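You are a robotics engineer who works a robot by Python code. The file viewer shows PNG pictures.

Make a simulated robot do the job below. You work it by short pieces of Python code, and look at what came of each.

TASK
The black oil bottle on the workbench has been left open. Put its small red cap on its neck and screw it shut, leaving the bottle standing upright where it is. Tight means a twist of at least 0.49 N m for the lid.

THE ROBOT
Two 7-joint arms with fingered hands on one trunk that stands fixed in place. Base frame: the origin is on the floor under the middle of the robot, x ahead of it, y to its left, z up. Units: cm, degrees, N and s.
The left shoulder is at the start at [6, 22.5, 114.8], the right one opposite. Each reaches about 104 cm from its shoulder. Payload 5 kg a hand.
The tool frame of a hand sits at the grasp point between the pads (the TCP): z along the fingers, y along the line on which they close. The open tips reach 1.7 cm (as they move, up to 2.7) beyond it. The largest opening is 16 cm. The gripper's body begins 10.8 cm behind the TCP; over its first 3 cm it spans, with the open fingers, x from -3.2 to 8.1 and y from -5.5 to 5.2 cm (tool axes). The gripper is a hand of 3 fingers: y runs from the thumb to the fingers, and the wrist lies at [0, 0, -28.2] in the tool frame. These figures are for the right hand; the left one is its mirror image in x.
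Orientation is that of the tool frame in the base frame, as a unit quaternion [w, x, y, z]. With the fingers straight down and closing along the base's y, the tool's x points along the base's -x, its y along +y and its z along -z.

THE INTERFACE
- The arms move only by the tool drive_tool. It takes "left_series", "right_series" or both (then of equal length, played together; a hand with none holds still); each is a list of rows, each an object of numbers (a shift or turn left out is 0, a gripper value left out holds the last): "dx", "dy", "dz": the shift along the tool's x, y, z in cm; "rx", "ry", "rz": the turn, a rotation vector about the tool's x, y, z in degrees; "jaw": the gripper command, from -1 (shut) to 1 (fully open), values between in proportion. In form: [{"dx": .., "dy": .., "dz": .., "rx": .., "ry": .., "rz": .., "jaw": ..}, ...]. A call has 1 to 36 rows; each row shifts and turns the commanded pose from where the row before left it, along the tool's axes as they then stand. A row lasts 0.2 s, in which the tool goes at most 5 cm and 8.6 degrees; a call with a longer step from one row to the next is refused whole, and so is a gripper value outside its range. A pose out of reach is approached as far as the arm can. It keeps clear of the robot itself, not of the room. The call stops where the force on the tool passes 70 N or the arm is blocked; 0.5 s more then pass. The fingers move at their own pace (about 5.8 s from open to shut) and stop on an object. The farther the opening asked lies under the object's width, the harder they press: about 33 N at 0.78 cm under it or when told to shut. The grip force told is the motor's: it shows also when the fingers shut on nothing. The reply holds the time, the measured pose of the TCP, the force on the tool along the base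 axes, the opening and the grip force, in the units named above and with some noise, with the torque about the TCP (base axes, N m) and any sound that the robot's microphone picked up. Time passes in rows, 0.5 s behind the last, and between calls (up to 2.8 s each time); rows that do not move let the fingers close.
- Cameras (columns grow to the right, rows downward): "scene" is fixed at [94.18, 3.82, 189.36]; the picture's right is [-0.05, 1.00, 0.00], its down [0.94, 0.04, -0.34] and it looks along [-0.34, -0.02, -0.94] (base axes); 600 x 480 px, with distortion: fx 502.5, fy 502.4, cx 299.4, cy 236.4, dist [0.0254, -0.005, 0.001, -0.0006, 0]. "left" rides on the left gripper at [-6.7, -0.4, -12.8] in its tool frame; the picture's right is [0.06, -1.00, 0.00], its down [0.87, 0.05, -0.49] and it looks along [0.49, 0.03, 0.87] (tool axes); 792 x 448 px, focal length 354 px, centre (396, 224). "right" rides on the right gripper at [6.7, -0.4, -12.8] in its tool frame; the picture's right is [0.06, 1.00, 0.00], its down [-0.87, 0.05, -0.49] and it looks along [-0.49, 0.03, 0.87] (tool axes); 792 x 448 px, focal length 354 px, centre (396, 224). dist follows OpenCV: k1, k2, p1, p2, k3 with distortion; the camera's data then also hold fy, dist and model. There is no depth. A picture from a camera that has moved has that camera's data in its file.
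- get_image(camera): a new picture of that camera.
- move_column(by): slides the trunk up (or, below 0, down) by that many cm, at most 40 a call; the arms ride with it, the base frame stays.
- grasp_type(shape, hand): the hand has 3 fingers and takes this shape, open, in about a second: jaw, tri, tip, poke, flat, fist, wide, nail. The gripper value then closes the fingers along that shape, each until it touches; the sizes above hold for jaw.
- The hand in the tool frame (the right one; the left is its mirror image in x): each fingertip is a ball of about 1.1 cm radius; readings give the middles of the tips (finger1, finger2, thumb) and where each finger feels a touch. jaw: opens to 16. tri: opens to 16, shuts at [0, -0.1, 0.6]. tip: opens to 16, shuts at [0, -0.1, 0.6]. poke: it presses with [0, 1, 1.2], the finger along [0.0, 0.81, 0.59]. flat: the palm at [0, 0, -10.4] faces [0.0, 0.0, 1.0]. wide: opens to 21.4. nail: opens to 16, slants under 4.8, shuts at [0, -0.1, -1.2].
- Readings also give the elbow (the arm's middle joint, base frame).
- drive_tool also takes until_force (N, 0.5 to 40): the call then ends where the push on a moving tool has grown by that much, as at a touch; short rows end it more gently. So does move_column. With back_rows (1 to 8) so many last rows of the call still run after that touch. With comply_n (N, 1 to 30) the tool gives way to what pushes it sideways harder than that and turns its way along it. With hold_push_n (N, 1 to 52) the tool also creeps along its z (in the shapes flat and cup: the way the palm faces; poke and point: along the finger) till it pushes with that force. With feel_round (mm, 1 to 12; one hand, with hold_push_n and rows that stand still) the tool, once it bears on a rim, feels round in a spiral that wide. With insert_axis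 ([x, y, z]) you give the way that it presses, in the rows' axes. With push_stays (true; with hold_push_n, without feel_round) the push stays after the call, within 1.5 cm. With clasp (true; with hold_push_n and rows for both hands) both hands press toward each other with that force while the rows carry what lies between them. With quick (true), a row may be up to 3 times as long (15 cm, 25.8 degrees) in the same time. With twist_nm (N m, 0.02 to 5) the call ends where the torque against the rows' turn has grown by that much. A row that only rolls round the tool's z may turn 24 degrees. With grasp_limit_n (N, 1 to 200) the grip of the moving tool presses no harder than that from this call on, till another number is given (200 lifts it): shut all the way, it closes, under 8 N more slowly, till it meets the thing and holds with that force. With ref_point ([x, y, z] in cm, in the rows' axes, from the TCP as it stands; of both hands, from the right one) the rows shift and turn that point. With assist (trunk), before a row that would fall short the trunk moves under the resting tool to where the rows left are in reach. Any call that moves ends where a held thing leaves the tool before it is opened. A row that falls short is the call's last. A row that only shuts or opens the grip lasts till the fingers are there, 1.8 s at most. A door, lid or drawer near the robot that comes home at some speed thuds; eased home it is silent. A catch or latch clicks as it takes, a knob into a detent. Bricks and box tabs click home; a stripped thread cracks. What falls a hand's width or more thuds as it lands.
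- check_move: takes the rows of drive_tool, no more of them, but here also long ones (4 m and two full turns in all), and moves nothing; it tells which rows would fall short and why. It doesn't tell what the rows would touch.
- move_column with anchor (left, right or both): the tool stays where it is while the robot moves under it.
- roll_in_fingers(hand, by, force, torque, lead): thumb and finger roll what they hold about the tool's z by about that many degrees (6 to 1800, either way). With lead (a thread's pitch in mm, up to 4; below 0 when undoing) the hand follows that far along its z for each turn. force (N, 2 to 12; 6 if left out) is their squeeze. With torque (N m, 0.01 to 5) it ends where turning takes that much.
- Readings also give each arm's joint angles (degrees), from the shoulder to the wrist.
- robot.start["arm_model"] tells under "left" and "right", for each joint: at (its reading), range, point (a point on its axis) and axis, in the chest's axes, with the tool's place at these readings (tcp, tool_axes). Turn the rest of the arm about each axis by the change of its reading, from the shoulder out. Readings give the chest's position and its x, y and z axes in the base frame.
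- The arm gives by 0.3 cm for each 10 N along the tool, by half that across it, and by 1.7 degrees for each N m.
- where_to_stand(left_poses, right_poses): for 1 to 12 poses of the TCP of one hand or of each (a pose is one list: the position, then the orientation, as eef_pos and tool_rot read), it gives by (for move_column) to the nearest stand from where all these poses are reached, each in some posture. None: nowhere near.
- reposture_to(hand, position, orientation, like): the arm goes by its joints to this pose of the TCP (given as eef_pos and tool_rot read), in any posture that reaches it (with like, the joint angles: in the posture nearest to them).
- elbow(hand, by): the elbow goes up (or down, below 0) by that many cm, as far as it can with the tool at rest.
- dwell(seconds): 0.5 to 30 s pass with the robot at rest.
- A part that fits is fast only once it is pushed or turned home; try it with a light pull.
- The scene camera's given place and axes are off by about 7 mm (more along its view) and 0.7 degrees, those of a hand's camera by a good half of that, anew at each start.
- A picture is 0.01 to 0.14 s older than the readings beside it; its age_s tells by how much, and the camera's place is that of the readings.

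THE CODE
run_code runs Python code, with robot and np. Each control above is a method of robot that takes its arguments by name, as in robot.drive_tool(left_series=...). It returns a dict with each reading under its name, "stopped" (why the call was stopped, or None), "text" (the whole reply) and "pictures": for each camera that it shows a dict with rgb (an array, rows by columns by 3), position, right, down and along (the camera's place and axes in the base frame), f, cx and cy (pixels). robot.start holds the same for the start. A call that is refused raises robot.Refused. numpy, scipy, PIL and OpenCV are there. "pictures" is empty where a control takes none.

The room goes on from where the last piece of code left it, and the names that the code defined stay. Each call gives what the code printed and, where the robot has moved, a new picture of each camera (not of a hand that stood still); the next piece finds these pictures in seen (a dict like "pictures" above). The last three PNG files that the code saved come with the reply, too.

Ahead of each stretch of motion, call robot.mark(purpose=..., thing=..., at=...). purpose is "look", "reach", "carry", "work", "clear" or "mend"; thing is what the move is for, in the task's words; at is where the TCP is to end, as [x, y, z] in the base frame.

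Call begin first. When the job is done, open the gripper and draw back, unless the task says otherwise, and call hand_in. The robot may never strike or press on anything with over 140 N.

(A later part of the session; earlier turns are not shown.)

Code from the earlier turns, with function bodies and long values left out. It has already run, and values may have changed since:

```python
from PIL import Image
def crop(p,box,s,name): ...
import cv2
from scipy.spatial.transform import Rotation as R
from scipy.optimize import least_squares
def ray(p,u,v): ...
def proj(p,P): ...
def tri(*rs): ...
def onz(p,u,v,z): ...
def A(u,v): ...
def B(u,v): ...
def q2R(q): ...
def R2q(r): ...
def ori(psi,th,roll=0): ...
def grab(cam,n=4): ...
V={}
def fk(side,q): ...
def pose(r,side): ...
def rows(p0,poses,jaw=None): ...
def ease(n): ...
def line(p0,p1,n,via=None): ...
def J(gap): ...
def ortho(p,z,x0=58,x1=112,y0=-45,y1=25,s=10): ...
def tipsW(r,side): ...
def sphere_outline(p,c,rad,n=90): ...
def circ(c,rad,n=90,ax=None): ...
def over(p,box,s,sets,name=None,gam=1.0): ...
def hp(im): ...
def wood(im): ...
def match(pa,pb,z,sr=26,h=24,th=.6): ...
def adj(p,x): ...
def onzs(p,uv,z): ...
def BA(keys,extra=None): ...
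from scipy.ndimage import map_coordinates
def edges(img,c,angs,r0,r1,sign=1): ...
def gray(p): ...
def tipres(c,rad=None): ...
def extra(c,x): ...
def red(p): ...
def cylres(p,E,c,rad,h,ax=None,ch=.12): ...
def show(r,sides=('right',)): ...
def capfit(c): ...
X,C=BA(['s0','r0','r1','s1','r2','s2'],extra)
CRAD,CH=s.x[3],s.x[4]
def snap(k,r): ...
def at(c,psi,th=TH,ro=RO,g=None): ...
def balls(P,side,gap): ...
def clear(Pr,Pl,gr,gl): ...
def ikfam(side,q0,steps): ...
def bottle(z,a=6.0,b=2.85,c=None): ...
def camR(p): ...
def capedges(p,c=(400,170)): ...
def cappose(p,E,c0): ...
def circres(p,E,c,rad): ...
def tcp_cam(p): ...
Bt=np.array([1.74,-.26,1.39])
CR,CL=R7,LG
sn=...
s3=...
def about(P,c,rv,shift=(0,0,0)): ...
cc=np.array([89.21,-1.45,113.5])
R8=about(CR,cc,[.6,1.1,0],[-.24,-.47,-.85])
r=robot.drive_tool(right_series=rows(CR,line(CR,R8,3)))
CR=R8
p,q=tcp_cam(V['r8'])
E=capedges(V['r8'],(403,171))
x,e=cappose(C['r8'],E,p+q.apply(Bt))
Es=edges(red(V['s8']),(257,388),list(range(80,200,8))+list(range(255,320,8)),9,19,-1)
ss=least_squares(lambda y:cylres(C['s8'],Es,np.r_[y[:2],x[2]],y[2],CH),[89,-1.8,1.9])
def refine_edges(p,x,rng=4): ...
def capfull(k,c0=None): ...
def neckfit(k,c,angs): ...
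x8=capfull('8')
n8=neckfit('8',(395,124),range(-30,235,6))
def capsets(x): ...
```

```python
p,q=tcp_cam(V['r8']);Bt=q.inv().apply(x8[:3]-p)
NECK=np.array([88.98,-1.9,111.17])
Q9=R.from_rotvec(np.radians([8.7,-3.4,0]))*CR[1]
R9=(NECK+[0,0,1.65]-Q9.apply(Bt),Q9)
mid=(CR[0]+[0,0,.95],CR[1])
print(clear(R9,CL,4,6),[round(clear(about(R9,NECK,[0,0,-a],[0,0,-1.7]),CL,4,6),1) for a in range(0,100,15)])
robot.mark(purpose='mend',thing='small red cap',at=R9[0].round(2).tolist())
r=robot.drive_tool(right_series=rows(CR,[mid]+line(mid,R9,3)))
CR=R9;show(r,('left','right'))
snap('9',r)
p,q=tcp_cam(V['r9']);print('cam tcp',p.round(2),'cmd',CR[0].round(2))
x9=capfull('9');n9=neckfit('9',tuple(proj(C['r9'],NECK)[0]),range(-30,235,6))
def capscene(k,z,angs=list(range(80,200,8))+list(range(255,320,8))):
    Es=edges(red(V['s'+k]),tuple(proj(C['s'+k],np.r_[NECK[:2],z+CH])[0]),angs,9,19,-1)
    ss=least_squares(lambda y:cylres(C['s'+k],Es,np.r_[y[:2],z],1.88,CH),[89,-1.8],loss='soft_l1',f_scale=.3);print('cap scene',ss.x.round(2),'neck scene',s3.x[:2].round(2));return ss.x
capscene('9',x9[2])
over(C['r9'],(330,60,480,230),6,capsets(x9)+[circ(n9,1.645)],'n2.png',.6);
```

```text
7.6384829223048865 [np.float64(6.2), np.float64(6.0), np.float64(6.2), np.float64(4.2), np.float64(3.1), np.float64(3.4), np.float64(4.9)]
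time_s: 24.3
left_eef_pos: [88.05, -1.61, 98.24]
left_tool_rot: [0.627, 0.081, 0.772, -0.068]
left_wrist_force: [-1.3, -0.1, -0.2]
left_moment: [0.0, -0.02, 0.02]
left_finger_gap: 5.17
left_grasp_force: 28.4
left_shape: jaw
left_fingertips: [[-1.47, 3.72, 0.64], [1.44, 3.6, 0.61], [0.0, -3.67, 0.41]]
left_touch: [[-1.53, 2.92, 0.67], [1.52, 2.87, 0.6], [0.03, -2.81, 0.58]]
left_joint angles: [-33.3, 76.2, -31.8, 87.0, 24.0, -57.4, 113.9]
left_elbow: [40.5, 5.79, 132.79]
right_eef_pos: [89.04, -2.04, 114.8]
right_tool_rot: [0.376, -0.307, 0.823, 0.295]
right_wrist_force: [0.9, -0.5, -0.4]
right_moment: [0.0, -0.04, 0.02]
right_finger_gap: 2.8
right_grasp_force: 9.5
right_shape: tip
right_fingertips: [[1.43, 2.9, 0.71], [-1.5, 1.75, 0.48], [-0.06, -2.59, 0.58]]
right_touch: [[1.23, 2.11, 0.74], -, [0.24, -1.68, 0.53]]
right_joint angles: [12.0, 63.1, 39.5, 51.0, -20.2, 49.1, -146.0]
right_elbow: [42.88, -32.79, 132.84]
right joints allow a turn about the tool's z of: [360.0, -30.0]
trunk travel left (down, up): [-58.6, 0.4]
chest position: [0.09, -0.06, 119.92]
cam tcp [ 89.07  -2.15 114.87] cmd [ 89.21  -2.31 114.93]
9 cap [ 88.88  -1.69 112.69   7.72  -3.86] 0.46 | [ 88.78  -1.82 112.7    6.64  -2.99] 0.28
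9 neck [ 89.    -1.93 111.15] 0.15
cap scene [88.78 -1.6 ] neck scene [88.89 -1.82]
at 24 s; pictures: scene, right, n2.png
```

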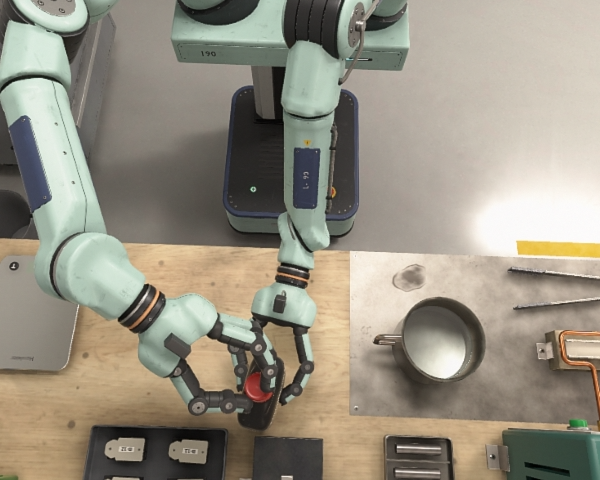

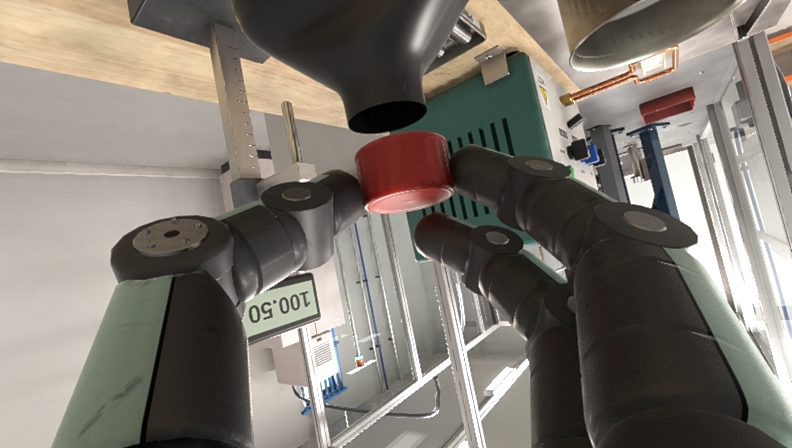

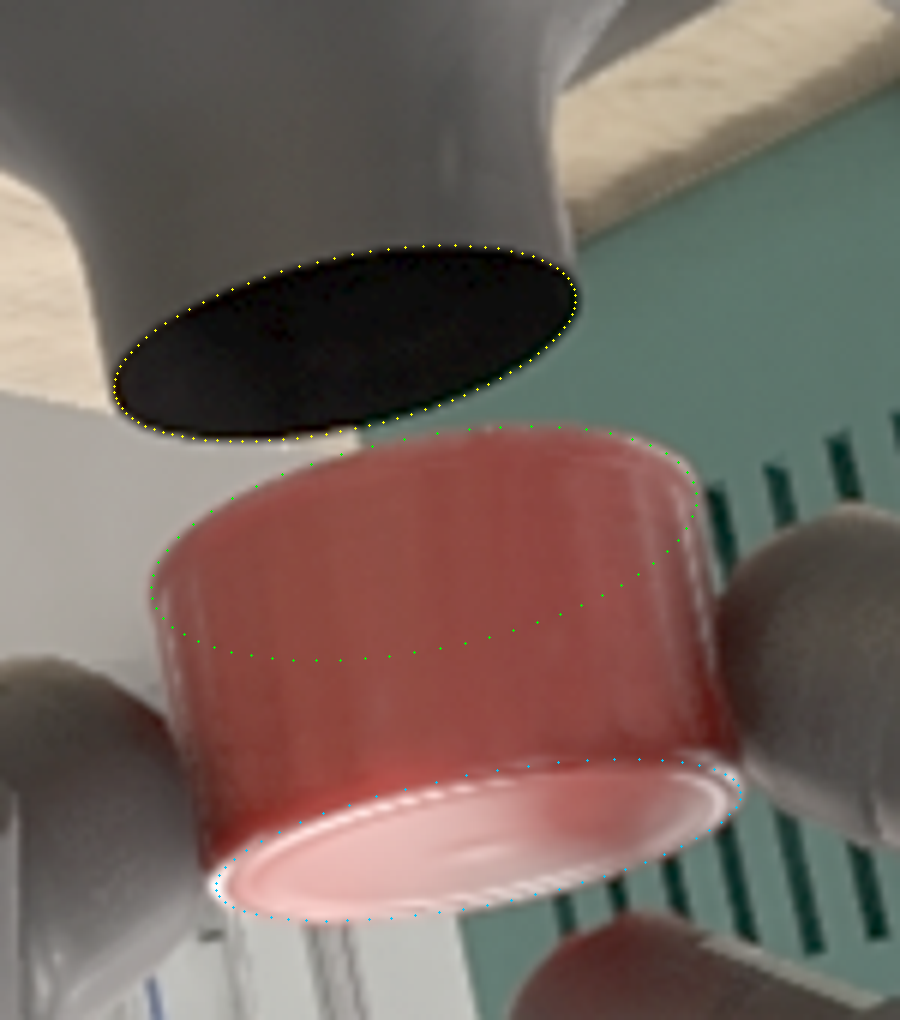

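```python
cb=np.array([88.83,-1.76,112.7])+(CR[0]-p)
R10=about(CR,cb,[-7.3,3.5,0],[.12,-.27,0])
r=robot.drive_tool(right_series=rows(CR,line(CR,R10,3)))
CR=R10;show(r)
snap('10',r)
p,q=tcp_cam(V['r10']);print('cam tcp',p.round(2),'cmd',CR[0].round(2),np.degrees((q*CR[1].inv()).as_rotvec()).round(2))
x10=capfull('10');n10=neckfit('10',tuple(proj(C['r10'],NECK)[0]),range(-20,225,6))
capscene('10',x10[2])
over(C['r10'],(330,60,480,230),6,capsets(x10)+[circ(n10,1.645),circ(np.r_[n10[:2],x10[2]],CRAD)],'n2.png',.6);
```

```text
time_s: 25.3
right_eef_pos: [89.28, -2.18, 115.09]
right_tool_rot: [0.329, -0.322, 0.852, 0.25]
right_wrist_force: [0.5, -0.3, -0.6]
right_moment: [-0.01, 0.04, 0.03]
right_finger_gap: 2.8
right_grasp_force: 9.7
right_shape: tip
right_fingertips: [[1.43, 2.9, 0.71], [-1.5, 1.75, 0.48], [-0.06, -2.59, 0.58]]
right_touch: [[1.18, 2.16, 0.69], -, [0.22, -1.68, 0.63]]
right_joint angles: [4.8, 64.0, 32.1, 40.9, -26.5, 60.5, -144.4]
right_elbow: [43.38, -28.36, 133.22]
right joints allow a turn about the tool's z of: [340.0, -30.0]
trunk travel left (down, up): [-58.6, 0.4]
chest position: [0.09, -0.06, 119.92]
cam tcp [ 89.27  -2.23 115.02] cmd [ 89.46  -2.3  114.95] [-0.43 -0.27  0.02]
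10 cap [ 89.03  -1.95 112.76   1.26  -1.33] 0.5 | [ 89.05  -1.99 112.76   0.81  -1.31] 0.38
10 neck [ 88.91  -1.95 111.19] 0.21
cap scene [89.02 -1.76] neck scene [88.89 -1.82]
at 25 s; pictures: scene, right, n2.png
```

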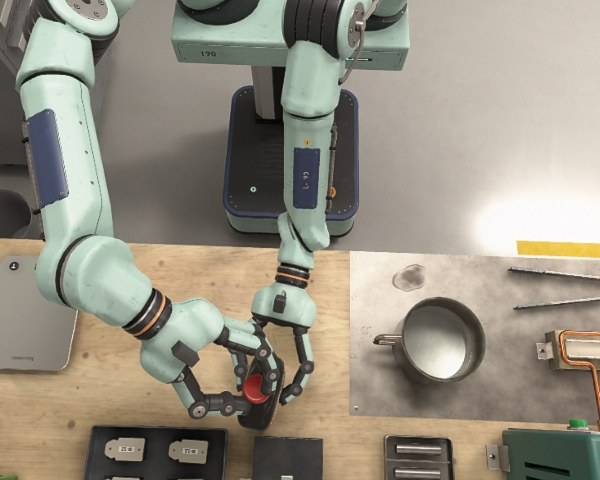

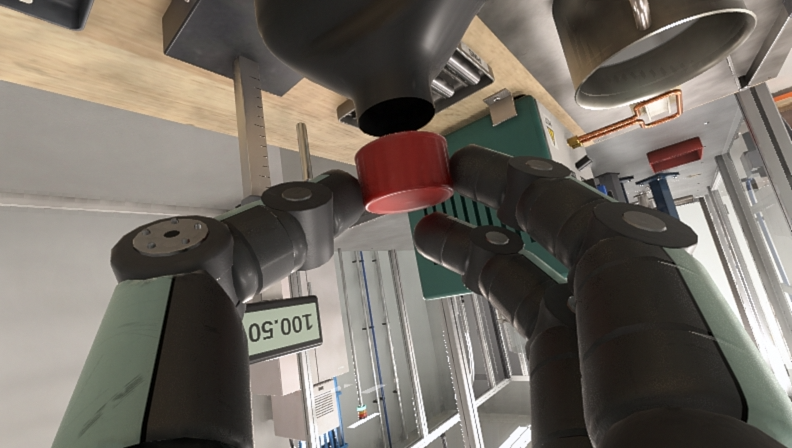

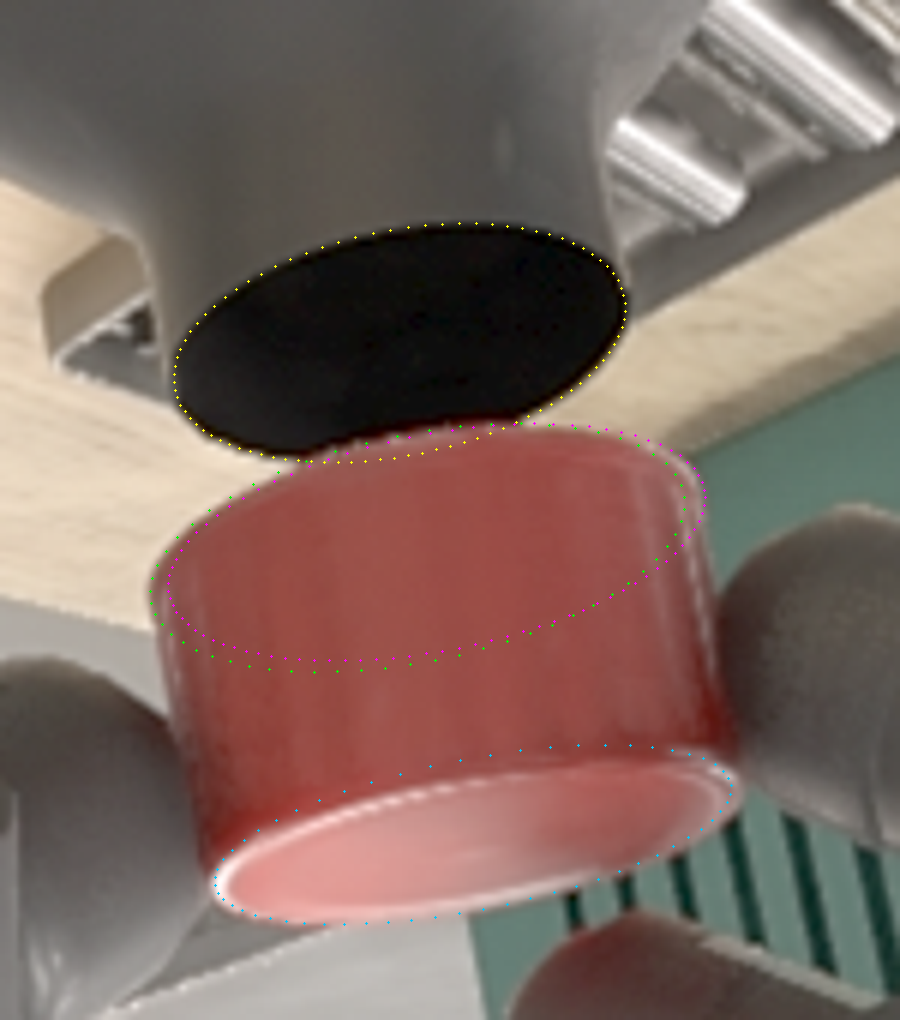

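```python
robot.mark(purpose='carry',thing='small red cap',at=(CR[0]+[-.1,0,-1.4]).round(2).tolist())
path=[(CR[0]+[-.1,0,-.13*i],CR[1]) for i in range(1,14)]
r=robot.drive_tool(right_series=rows(CR,path),until_force=3)
show(r,('left','right'))
snap('11',r)
p,q=tcp_cam(V['r11']);print('cam tcp',p.round(2))
x11=capfull('11');capscene('11',x11[2])
over(C['r11'],(330,60,480,230),6,capsets(x11)+[circ(NECK,1.645)],'n2.png',.6);
```

```text
time_s: 28.4
left_eef_pos: [88.07, -1.62, 98.26]
left_tool_rot: [0.627, 0.082, 0.772, -0.068]
left_wrist_force: [0.5, -0.9, 1.1]
left_moment: [0.03, -0.01, 0.02]
left_finger_gap: 5.17
left_grasp_force: 27.9
left_shape: jaw
left_fingertips: [[-1.47, 3.72, 0.64], [1.44, 3.6, 0.61], [0.0, -3.67, 0.41]]
left_touch: [[-1.47, 2.97, 0.58], [1.53, 2.93, 0.67], [-0.01, -2.86, 0.53]]
left_joint angles: [-33.3, 76.2, -31.8, 87.0, 24.0, -57.3, 113.8]
left_elbow: [40.5, 5.79, 132.79]
right_eef_pos: [89.38, -2.29, 113.31]
right_tool_rot: [0.328, -0.322, 0.852, 0.251]
right_wrist_force: [-1.8, 0.7, -0.6]
right_moment: [0.0, 0.01, 0.01]
right_finger_gap: 2.79
right_grasp_force: 9.6
right_shape: tip
right_fingertips: [[1.43, 2.9, 0.71], [-1.5, 1.75, 0.48], [-0.06, -2.59, 0.58]]
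right_touch: [[1.21, 2.15, 0.71], -, [0.19, -1.55, 0.56]]
right_joint angles: [5.8, 64.7, 32.4, 42.7, -26.0, 58.2, -144.3]
right_elbow: [43.65, -29.07, 132.74]
right joints allow a turn about the tool's z of: [350.0, -30.0]
trunk travel left (down, up): [-58.6, 0.4]
chest position: [0.09, -0.06, 119.92]
cam tcp [ 89.45  -2.27 113.08]
11 cap [ 89.16  -2.03 110.86   1.53  -1.07] 0.54 | [ 89.16  -2.06 110.85   1.42  -0.86] 0.43
cap scene [88.96 -1.81] neck scene [88.89 -1.82]
at 28 s; pictures: scene, right, n2.png
```

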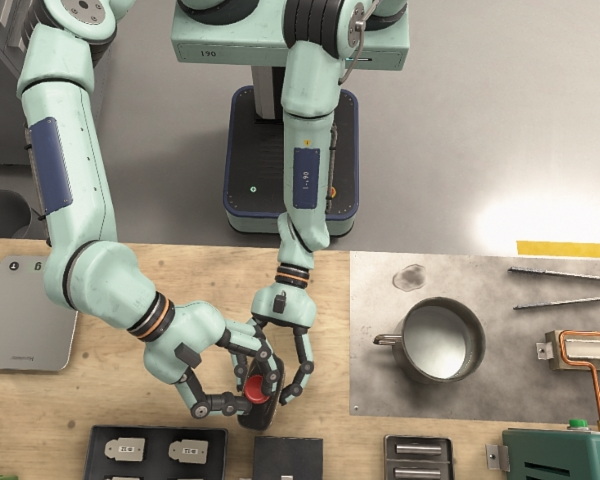

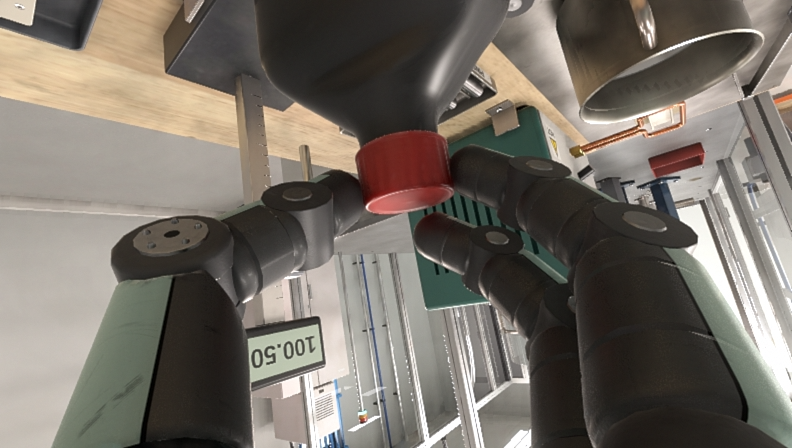

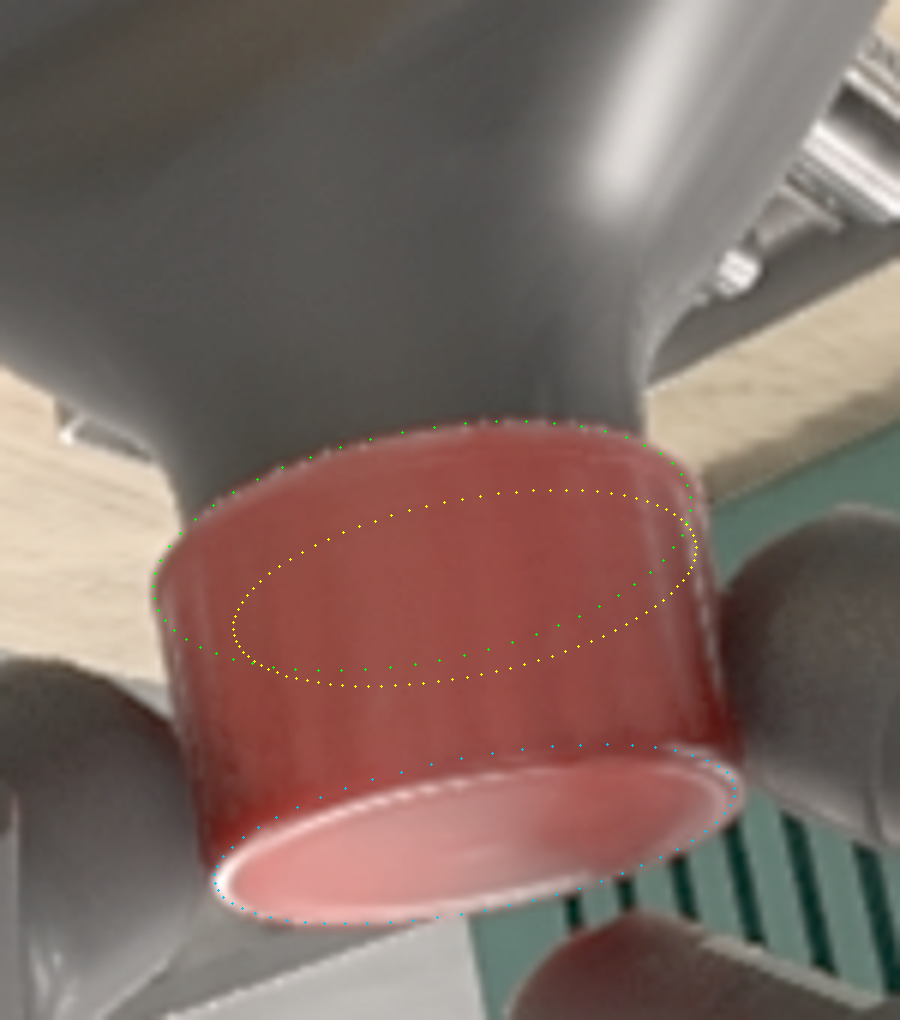

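```python
CR=path[-1]
path=[(CR[0]+[-.04,.03,-.1*i],CR[1]) for i in range(1,11)]
r=robot.drive_tool(right_series=rows(CR,path),until_force=3)
show(r,('left','right'));print({k:v for k,v in r.items() if not k.startswith(('left','right','text','pict','chest'))})
snap('12',r)
p,q=tcp_cam(V['r12']);print('cam tcp',p.round(2),CR[0])
x12=capfull('12');capscene('12',x12[2])
over(C['r12'],(330,60,480,230),6,capsets(x12)+[circ(NECK,1.645)],'n2.png',.6);
```

```text
time_s: 29.7
left_eef_pos: [88.05, -1.6, 98.24]
left_tool_rot: [0.627, 0.082, 0.772, -0.068]
left_wrist_force: [0.4, -0.2, 0.0]
left_moment: [0.02, -0.02, 0.04]
left_finger_gap: 5.17
left_grasp_force: 27.8
left_shape: jaw
left_fingertips: [[-1.47, 3.72, 0.64], [1.48, 3.73, 0.58], [0.0, -3.67, 0.41]]
left_touch: [[-1.52, 2.89, 0.6], [1.52, 2.91, 0.61], [0.0, -2.82, 0.44]]
left_joint angles: [-33.3, 76.2, -31.8, 87.0, 24.0, -57.4, 113.9]
left_elbow: [40.5, 5.79, 132.79]
right_eef_pos: [89.27, -2.1, 113.14]
right_tool_rot: [0.329, -0.322, 0.852, 0.25]
right_wrist_force: [-2.1, 0.7, 0.4]
right_moment: [0.0, 0.01, -0.03]
right_finger_gap: 2.84
right_grasp_force: 10.2
right_shape: tip
right_fingertips: [[1.43, 2.9, 0.71], [-1.5, 1.75, 0.48], [-0.06, -2.59, 0.58]]
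right_touch: [[1.26, 2.08, 0.73], -, [0.18, -1.64, 0.44]]
right_joint angles: [5.8, 64.5, 32.4, 43.1, -25.9, 57.7, -144.1]
right_elbow: [43.6, -28.86, 132.52]
right joints allow a turn about the tool's z of: [350.0, -30.0]
trunk travel left (down, up): [-58.7, 0.3]
chest position: [0.08, -0.06, 119.92]
stopped in row 4 (right hand): the force on the tool changed by as much as was asked; the commanded pose now lies on the row's line, as far along as the tool got
{'stopped': "stopped in row 4 (right hand): the force on the tool changed by as much as was asked; the commanded pose now lies on the row's line, as far along as the tool got", 'time_s': 29.7, 'trunk travel left (down, up)': [-58.7, 0.3], 'stopped in row 4 (right hand)': "the force on the tool changed by as much as was asked; the commanded pose now lies on the row's line, as far along as the tool got"}
cam tcp [ 89.32  -2.13 113.15] [ 89.35846604  -2.30345755 113.25717053]
12 cap [ 89.    -1.93 110.96   1.19  -1.22] 0.51 | [ 89.04  -1.92 110.93   1.33  -1.11] 0.43
cap scene [88.94 -1.76] neck scene [88.89 -1.82]
at 30 s; pictures: scene, n2.png
```

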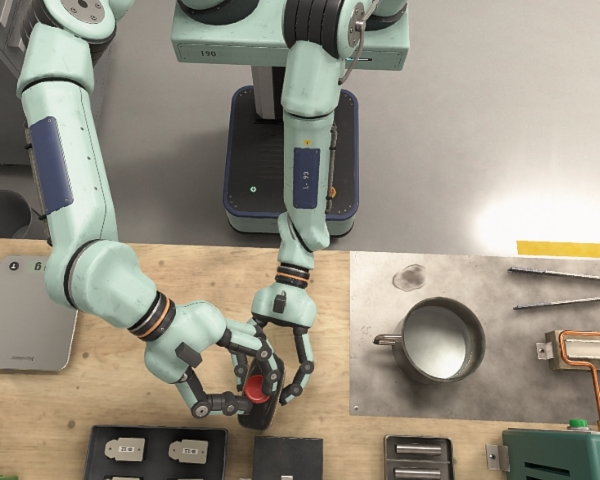

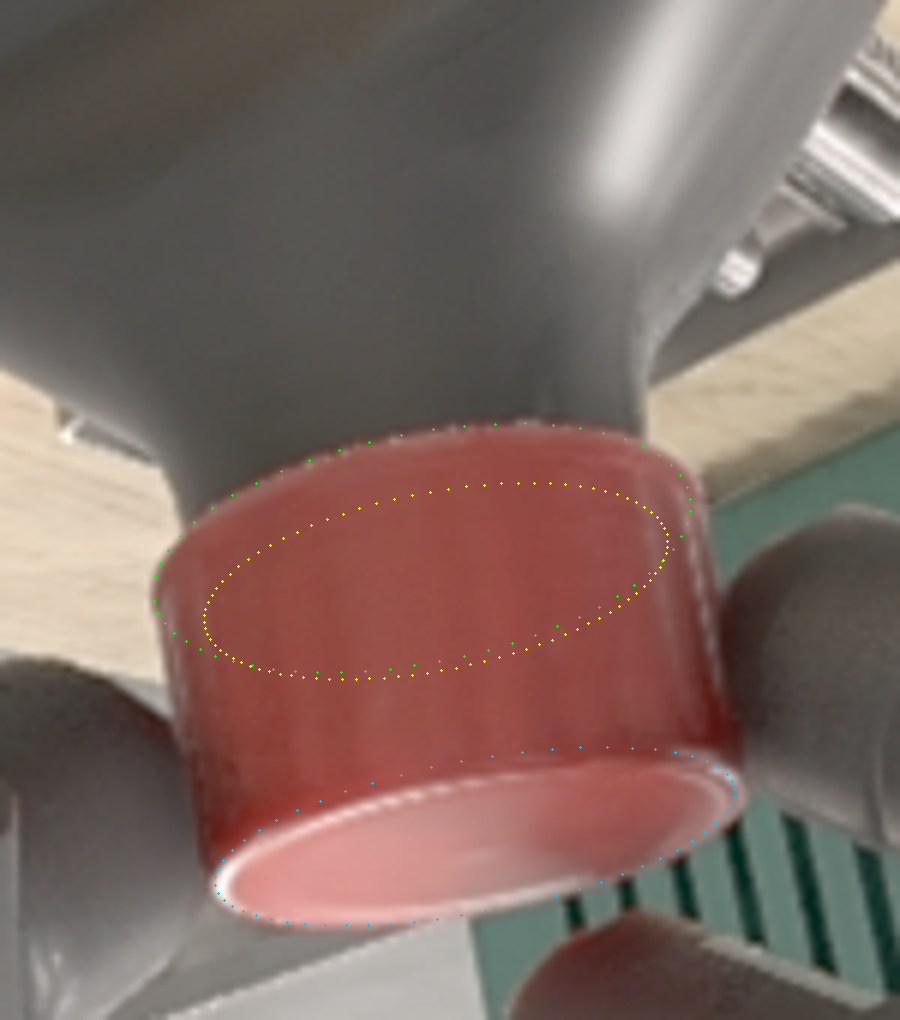

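```python
CR=(CR[0]+[-.04,.03,-.06],CR[1])
AX=CR[0]+np.array([-.31,.22,0])
def arc(P,c,deg,n,dz=0,pre=0,sh=(0,0,0)):
    return [about(P,c,[0,0,deg*s_],np.array([0,0,dz*s_+pre])+np.array(sh)*s_) for s_ in ease(n)]
print(robot.check_move(right_series=rows(CR,arc(CR,AX,-88,16,-.08,-.12)))['text'])
robot.mark(purpose='work',thing='small red cap',at=about(CR,AX,[0,0,-88])[0].round(2).tolist())
def brief(r):
    print('t',r['time_s'],'stop',r['stopped'])
    for s_ in ('right','left'):print(' ',s_,r[s_+'_eef_pos'],'F',r.get(s_+'_mean force',r[s_+'_wrist_force']),'M',r[s_+'_moment'],'gap',r[s_+'_finger_gap'],'grip',r[s_+'_grasp_force'],r.get(s_+'_touch'))
    print('  q',r['right_joint angles'],r['right_fingertips'],[l for l in r['text'].split('\n') if not l.startswith(('left','right','time','chest','trunk'))])
path=arc(CR,AX,-42,8,-.04,-.12)
r=robot.drive_tool(right_series=rows(CR,path),twist_nm=.3);brief(r)
if r['stopped'] is None: CR=path[-1]
snap('13',r);x13=capfull('13')
```

```text
every row is in reach
right fingertips at the last pose, as now bent (base frame): [[90.6, 0.6, 112.1], [90.8, -1.8, 114.2], [87.5, -4.3, 112.1]]
t 32.0 stop None
  right [89.0, -2.23, 113.1] F [-1.7, 1.1, 0.7] M [0.0, 0.02, 0.11] gap 2.84 grip 10.4 [[1.18, 2.07, 0.66], None, [0.17, -1.61, 0.68]]
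  left [88.07, -1.61, 98.24] F [0.1, -2.2, 0.6] M [0.04, -0.01, -0.07] gap 5.17 grip 28.1 [[-1.5, 2.92, 0.67], [1.49, 2.85, 0.54], [0.01, -2.78, 0.45]]
  q [-24.0, 51.2, -15.3, 73.9, -19.2, 13.5, -68.3] [[1.43, 2.9, 0.71], [-1.5, 1.75, 0.48], [-0.06, -2.59, 0.58]] []
13 cap [ 8.8870e+01 -2.0100e+00  1.1086e+02  1.1000e-01 -6.7000e-01] 0.3 | [ 8.8820e+01 -2.0300e+00  1.1087e+02  4.0000e-02 -7.0000e-01] 0.34
at 32 s; pictures: scene, right
```

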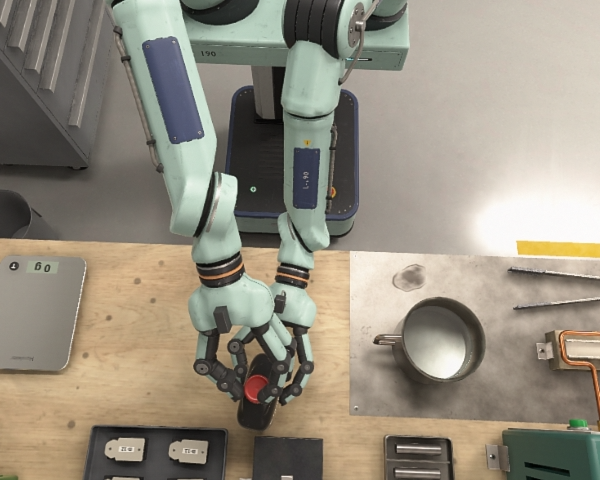

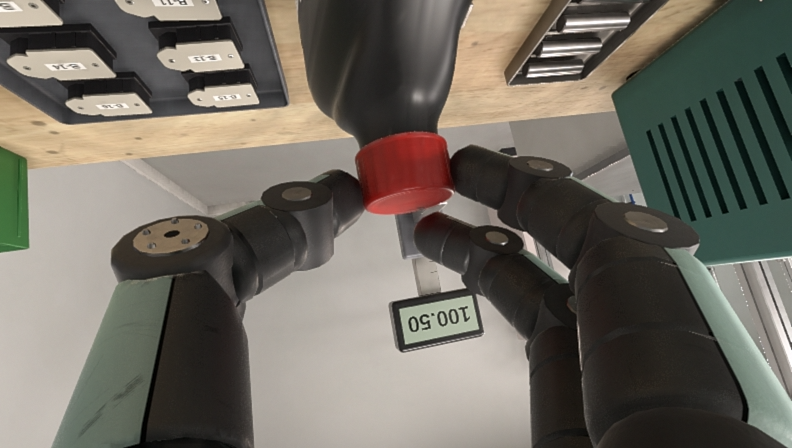

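```python
path=arc(CR,AX,-46,8,-.08,0,(-.03,.12,0))
r=robot.drive_tool(right_series=rows(CR,path),twist_nm=.25);brief(r)
if r['stopped'] is None: CR=path[-1];AX=AX+[-.03,.12,0]
snap('14',r);x14=capfull('14');print(CR[0],R2q(CR[1]),r['right_tool_rot'],r['right_elbow'],r['left_elbow'])
```

```text
t 36.0 stop None
  right [88.67, -1.88, 113.02] F [-2.5, 1.8, 1.8] M [-0.08, 0.02, 0.04] gap 2.86 grip 9.9 [[1.19, 2.06, 0.74], None, [0.19, -1.68, 0.63]]
  left [88.05, -1.6, 98.24] F [0.4, -0.9, -0.2] M [0.0, -0.02, -0.07] gap 5.16 grip 28.2 [[-1.48, 2.86, 0.64], [1.46, 2.85, 0.57], [-0.05, -2.73, 0.49]]
  q [-31.7, 68.0, -11.7, 47.5, -76.3, 65.8, -9.6] [[1.51, 2.83, 0.69], [-1.5, 1.75, 0.48], [-0.06, -2.59, 0.58]] []
14 cap [ 88.76  -1.67 110.82  -0.49  -0.14] 0.22 | [ 88.72  -1.65 110.83  -0.27  -0.29] 0.18
[ 88.76941891  -2.25094659 112.95717053] [0.412713832302566, 0.359679632616701, 0.8356052252278275, -0.045406630339589346] [0.412, 0.359, 0.836, -0.047] [39.17, -7.8, 137.37] [40.5, 5.77, 132.87]
at 36 s; pictures: scene, right
```

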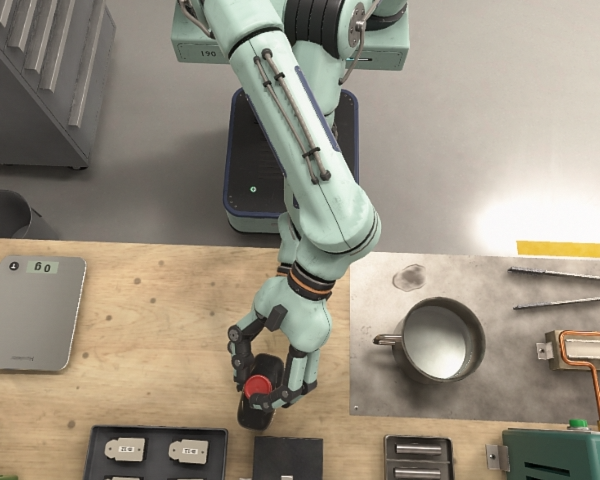

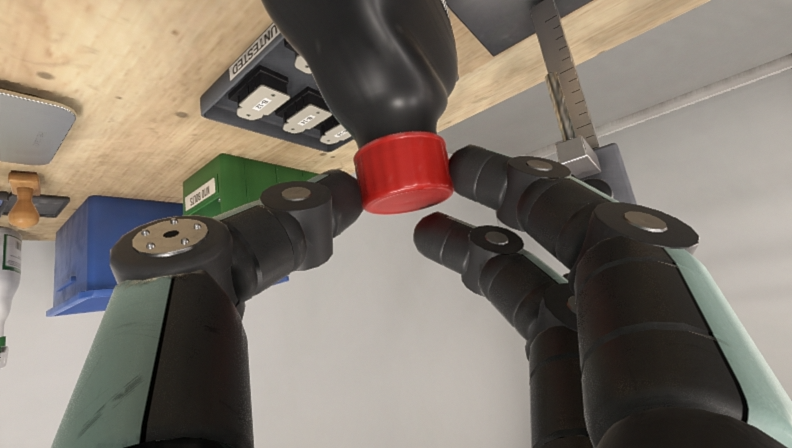

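```python
def regrip(deg,sh,limit,gap=2.4,n=13):
    global CR,AX,r
    path=arc(CR,AX,deg,n,0,0,sh)
    robot.mark(purpose='reach',thing='small red cap',at=path[-1][0].round(2).tolist())
    rr=[{'jaw':J(5.3)}]+rows(CR,path,[None]*(n-2)+[J(4.6)]*2)+[{'jaw':J(gap)}]
    r=robot.drive_tool(right_series=rr,grasp_limit_n=limit);brief(r)
    if r['stopped'] is None: CR=path[-1];AX=AX+np.array(sh)*[1,1,0]
regrip(90,(-.05,-.04,.05),18)
snap('15',r);x15=capfull('15');capscene('15',x15[2]);print(CR[0])
```

```text
Traceback (most recent call last):
  File "code30", line 9, in <module>
    regrip(90,(-.05,-.04,.05),18)
    ~~~~~~^^^^^^^^^^^^^^^^^^^^^^^
  File "code30", line 7, in regrip
    r=robot.drive_tool(right_series=rr,grasp_limit_n=limit);brief(r)
Refused: row 6 steps farther than a row can; nothing moved
at 36 s; pictures: scene
```

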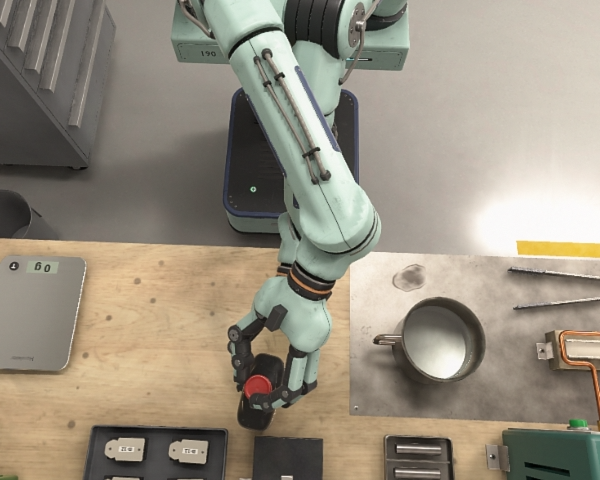

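```python
regrip(90,(-.05,-.04,.05),18,n=16)
snap('15',r);x15=capfull('15');capscene('15',x15[2]);print(CR[0])
```

```text
t 42.1 stop None
  right [89.43, -2.0, 113.09] F [0.9, -1.2, -0.4] M [0.03, 0.07, 0.03] gap 2.79 grip 16.9 [[1.26, 2.12, 0.58], None, [0.22, -1.58, 0.42]]
  left [88.02, -1.58, 98.26] F [-1.8, 1.1, 1.4] M [-0.03, -0.02, 0.0] gap 5.16 grip 27.8 [[-1.51, 2.88, 0.56], [1.52, 2.81, 0.59], [-0.04, -2.78, 0.53]]
  q [10.6, 70.5, 54.4, 40.2, -51.8, 64.4, -139.6] [[1.53, 2.87, 0.71], [-1.5, 1.38, 0.37], [-0.03, -2.48, 0.41]] []
15 cap [ 88.98  -1.81 110.79   1.18  -1.36] 0.48 | [ 88.93  -1.91 110.81   0.65  -1.43] 0.35
cap scene [88.83 -1.73] neck scene [88.89 -1.82]
[ 89.24595509  -2.18250469 113.00717053]
at 42 s; pictures: scene, right
```

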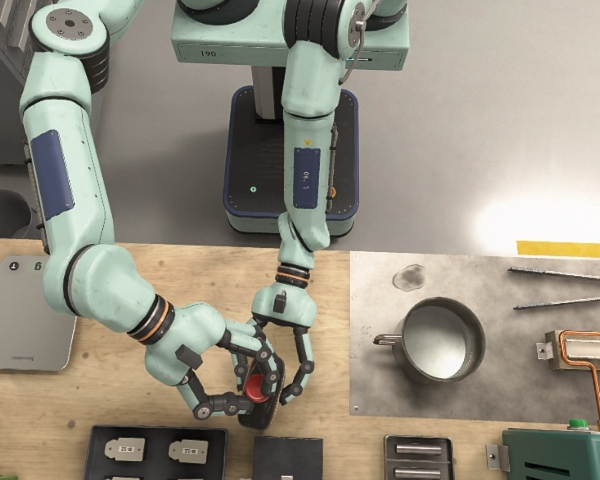

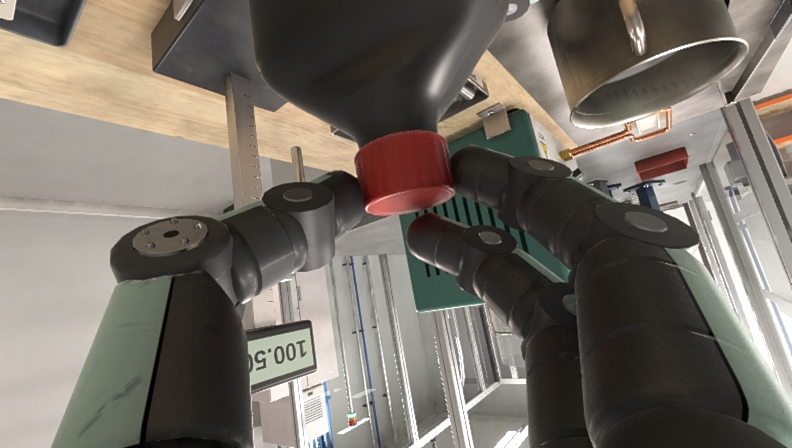

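```python
TURN=88
def stroke(deg,sh,dz=-.1,tw=.3,n=17):
    global CR,AX,r,TURN
    P0=CR;q0=pose(r,'right')[1];path=arc(CR,AX,-deg,n,dz,0,sh)
    robot.mark(purpose='work',thing='small red cap',at=path[-1][0].round(2).tolist())
    r=robot.drive_tool(right_series=rows(CR,path),twist_nm=tw);brief(r)
    a=-np.degrees((pose(r,'right')[1]*q0.inv()).as_rotvec())[2]
    f=1 if r['stopped'] is None else a/deg
    CR=about(P0,AX,[0,0,-deg*f],(np.array(sh)+[0,0,dz])*f);AX=AX+np.array(sh)*f;TURN+=a;print('turned',round(a,1),'total',round(TURN))
stroke(85,(-.03,.1,0),-.14)
snap('16',r);x16=capfull('16');capscene('16',x16[2]);print(CR[0])
```

```text
t 46.7 stop None
  right [88.73, -2.03, 112.92] F [0.1, -1.3, 0.6] M [0.07, 0.0, 0.08] gap 2.79 grip 15.7 [[1.32, 2.15, 0.55], None, [0.18, -1.66, 0.45]]
  left [88.02, -1.58, 98.25] F [-1.1, -0.2, 0.0] M [-0.08, 0.01, -0.01] gap 5.16 grip 27.8 [[-1.46, 2.96, 0.58], [1.51, 2.86, 0.55], [0.01, -2.8, 0.46]]
  q [-32.4, 64.7, -13.8, 54.8, -74.3, 57.3, -6.7] [[1.52, 2.84, 0.62], [-1.53, 1.35, 0.21], [0.03, -2.54, 0.41]] []
turned 85.0 total 173
16 cap [ 88.71  -1.75 110.81  -0.83  -0.3 ] 0.19 | [ 88.63  -1.73 110.83  -0.75  -0.36] 0.17
cap scene [88.92 -1.71] neck scene [88.89 -1.82]
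[ 88.71788539  -2.20795811 112.86717053]
at 47 s; pictures: scene, right
```

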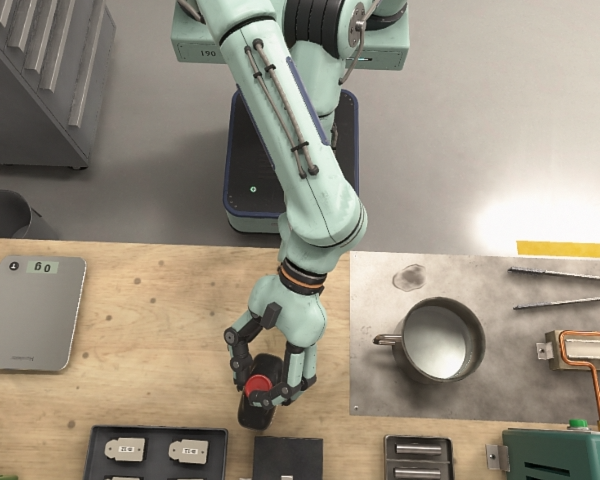

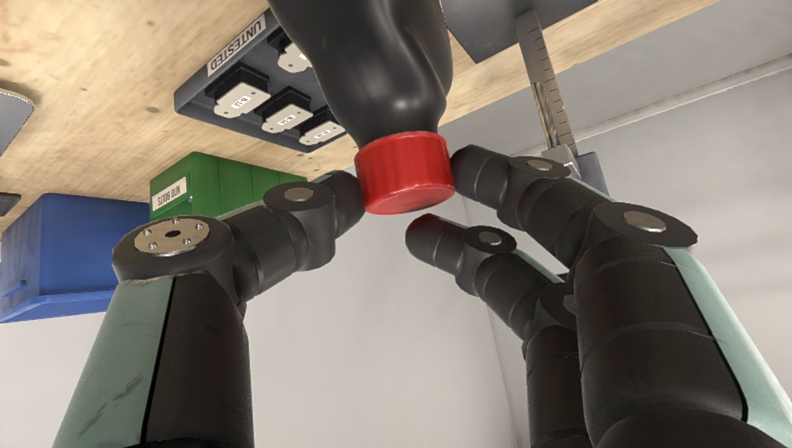

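```python
regrip(85,(.04,-.15,.05),28,gap=2.0,n=15)
snap('17',r);x17=capfull('17');capscene('17',x17[2]);print(CR[0])
Image.fromarray(np.hstack([over(C[k],(310,70,480,230),4,[],None,.6) for k in ('r12','r15','r17')])).save('n1.png')
```

```text
t 52.9 stop None
  right [89.41, -2.18, 112.79] F [2.2, -1.1, 0.1] M [0.1, 0.14, 0.05] gap 2.76 grip 27.8 [[1.35, 2.28, 0.69], None, [0.07, -1.33, 0.42]]
  left [88.03, -1.52, 98.07] F [-1.8, 1.3, 2.0] M [-0.04, -0.01, -0.06] gap 5.17 grip 28.2 [[-1.54, 2.9, 0.57], [1.48, 2.86, 0.6], [-0.07, -2.78, 0.46]]
  q [10.8, 70.6, 54.3, 40.2, -51.6, 64.4, -140.0] [[1.49, 3.03, 0.7], [-1.44, 0.58, -0.01], [-0.01, -2.27, 0.25]] []
17 cap [ 88.86  -1.75 110.75   1.76  -0.68] 0.54 | [ 88.9   -1.79 110.74   1.24  -1.74] 0.34
cap scene [88.8  -1.68] neck scene [88.89 -1.82]
[ 89.25595509  -2.23250469 112.91717053]
at 53 s; pictures: scene, right
```

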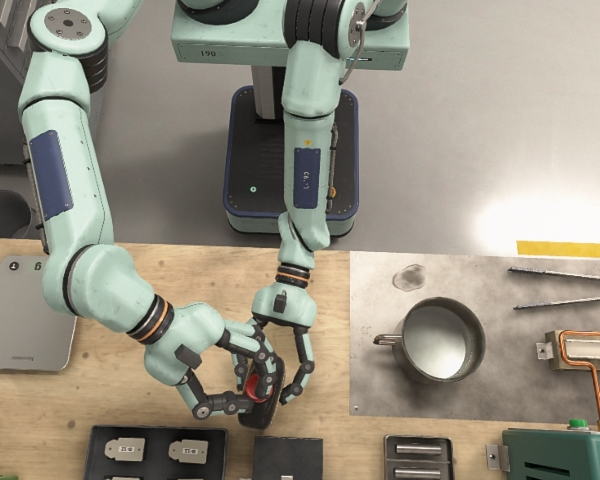

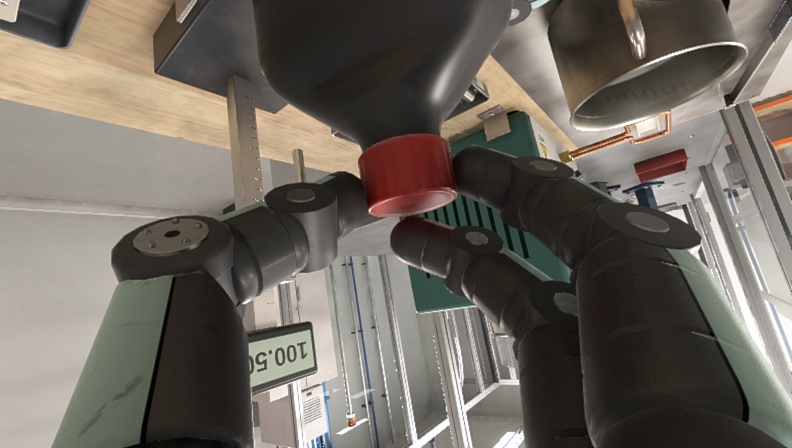

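```python
Image.fromarray(np.hstack([over(C[k],(320,70,470,230),4,[],None,.6) for k in ('r12','r15','r17')])).save('n1.png')
def stroke(deg,sh,dz=-.1,tw=.3,n=17,pre=(0,0,0),lin=False,hold=0,**kw):
    global CR,AX,r,TURN
    P0=(CR[0]+pre,CR[1]);q0=pose(r,'right')[1]
    ss_=np.arange(1,n+1)/n if lin else ease(n)
    path=[about(P0,AX,[0,0,-deg*f],(np.array(sh)+[0,0,dz])*f) for f in ss_]
    robot.mark(purpose='work',thing='small red cap',at=path[-1][0].round(2).tolist())
    r=robot.drive_tool(right_series=rows(CR,path+[path[-1]]*hold,kw.pop('jaw',None)),twist_nm=tw,**kw);brief(r)
    a=-np.degrees((pose(r,'right')[1]*q0.inv()).as_rotvec())[2]
    f=1 if r['stopped'] is None else a/deg
    CR=about(P0,AX,[0,0,-deg*f],(np.array(sh)+[0,0,dz])*f);AX=AX+np.array(sh)*f;TURN+=a;print('turned',round(a,1),'total',round(TURN))
stroke(85,(-.03,.08,0),-.1,n=20,pre=(.13,-.09,0))
snap('18',r);x18=capfull('18');capscene('18',x18[2]);print(CR[0])
```

```text
t 57.4 stop None
  right [88.61, -2.13, 112.78] F [-0.7, 0.0, -0.4] M [-0.05, 0.03, 0.28] gap 2.5 grip 22.6 [[1.34, 2.09, 0.57], [-0.9, 0.36, 1.3], [0.11, -1.6, 0.52]]
  left [88.03, -1.63, 98.04] F [0.7, 0.0, 0.9] M [-0.01, 0.0, -0.24] gap 5.17 grip 28.1 [[-1.5, 2.8, 0.67], [1.45, 2.84, 0.61], [0.06, -2.95, 0.45]]
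  q [-31.9, 64.2, -13.0, 55.4, -74.8, 57.0, -7.1] [[1.56, 2.85, 0.66], [-1.56, 0.81, 0.1], [-0.02, -2.35, 0.53]] []
turned 84.5 total 257
18 cap [ 88.76  -1.82 110.69  -0.6   -0.4 ] 0.27 | [ 88.69  -1.79 110.72  -0.44  -0.65] 0.25
cap scene [88.62 -1.69] neck scene [88.89 -1.82]
[ 88.64955811  -2.41530744 112.81717053]
at 57 s; pictures: scene, right, n1.png
```

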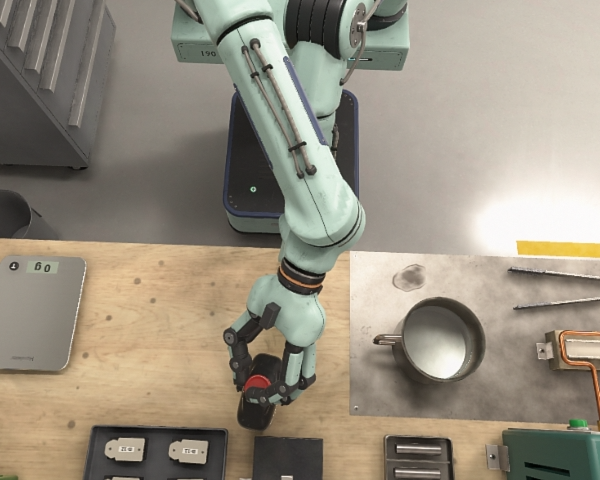

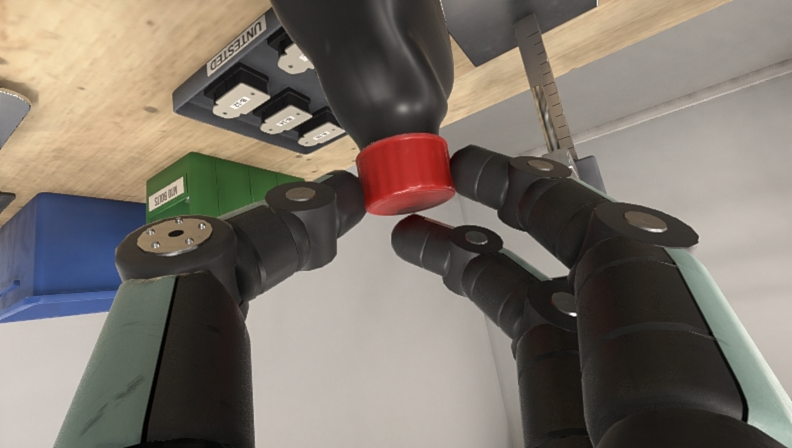

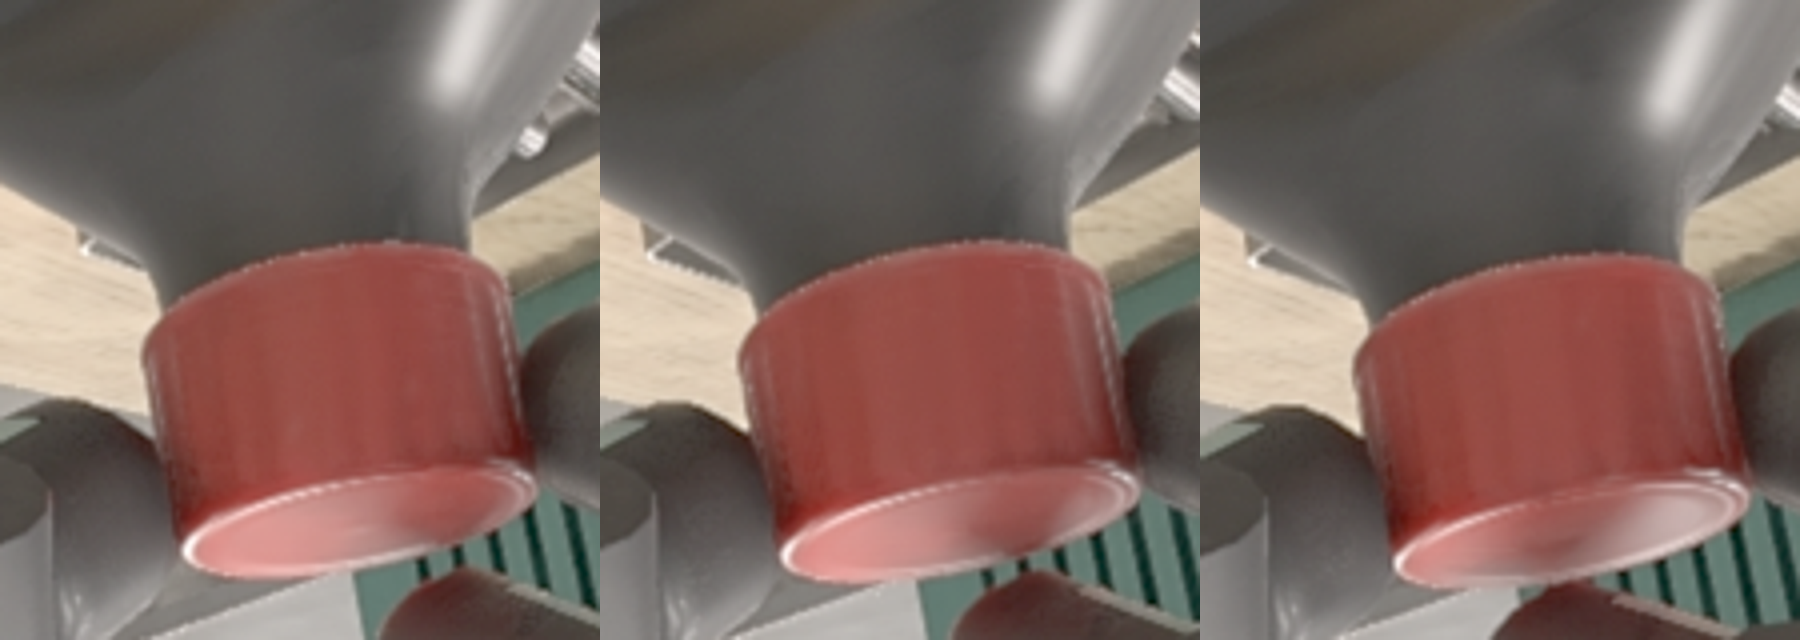

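```python
regrip(75,(.0,-.08,.1),32,gap=1.6,n=13)
if r['stopped'] is None:
    stroke(54,(0,.04,0),-.04,tw=.55,n=27,lin=True)
snap('19',r);print(CR[0])
```

```text
t 63.1 stop None
  right [89.38, -2.31, 112.92] F [2.4, -2.1, -0.7] M [0.05, 0.07, 0.12] gap 2.39 grip 32.3 [[1.13, 2.8, 0.54], None, [0.1, -0.91, 0.28]]
  left [87.96, -1.61, 98.06] F [-4.3, 1.6, 3.5] M [-0.26, -0.03, -0.04] gap 5.15 grip 28.1 [[-1.42, 2.92, 0.57], [1.51, 2.8, 0.54], [0.02, -2.87, 0.42]]
  q [13.3, 64.8, 50.1, 54.7, -52.7, 48.4, -117.9] [[1.49, 3.39, 0.63], [-1.49, -0.11, -0.23], [0.04, -1.78, 0.22]] []
t 68.0 stop stopped in row 12 (right hand): the torque grew by the amount asked; the commanded pose is now the measured one
  right [89.19, -2.47, 112.82] F [0.8, -1.3, -0.4] M [-0.06, -0.06, 0.37] gap 2.25 grip 26.1 [[1.21, 2.62, 0.51], None, [0.36, -1.17, 0.41]]
  left [87.96, -1.62, 98.1] F [-0.2, 1.0, 1.0] M [-0.02, 0.02, -0.33] gap 5.2 grip 28.3 [[-1.44, 2.97, 0.64], [1.55, 2.84, 0.63], [-0.04, -2.9, 0.49]]
  q [5.0, 54.5, 30.6, 69.8, -61.3, 28.2, -71.7] [[1.47, 3.28, 0.4], [-1.54, 0.24, -0.16], [-0.04, -1.97, 0.53]] ['stopped in row 12 (right hand): the torque grew by the amount asked; the commanded pose is now the measured one']
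turned 19.0 total 276
[ 89.15495077  -2.48784763 112.90310381]
at 68 s; pictures: scene, right
```

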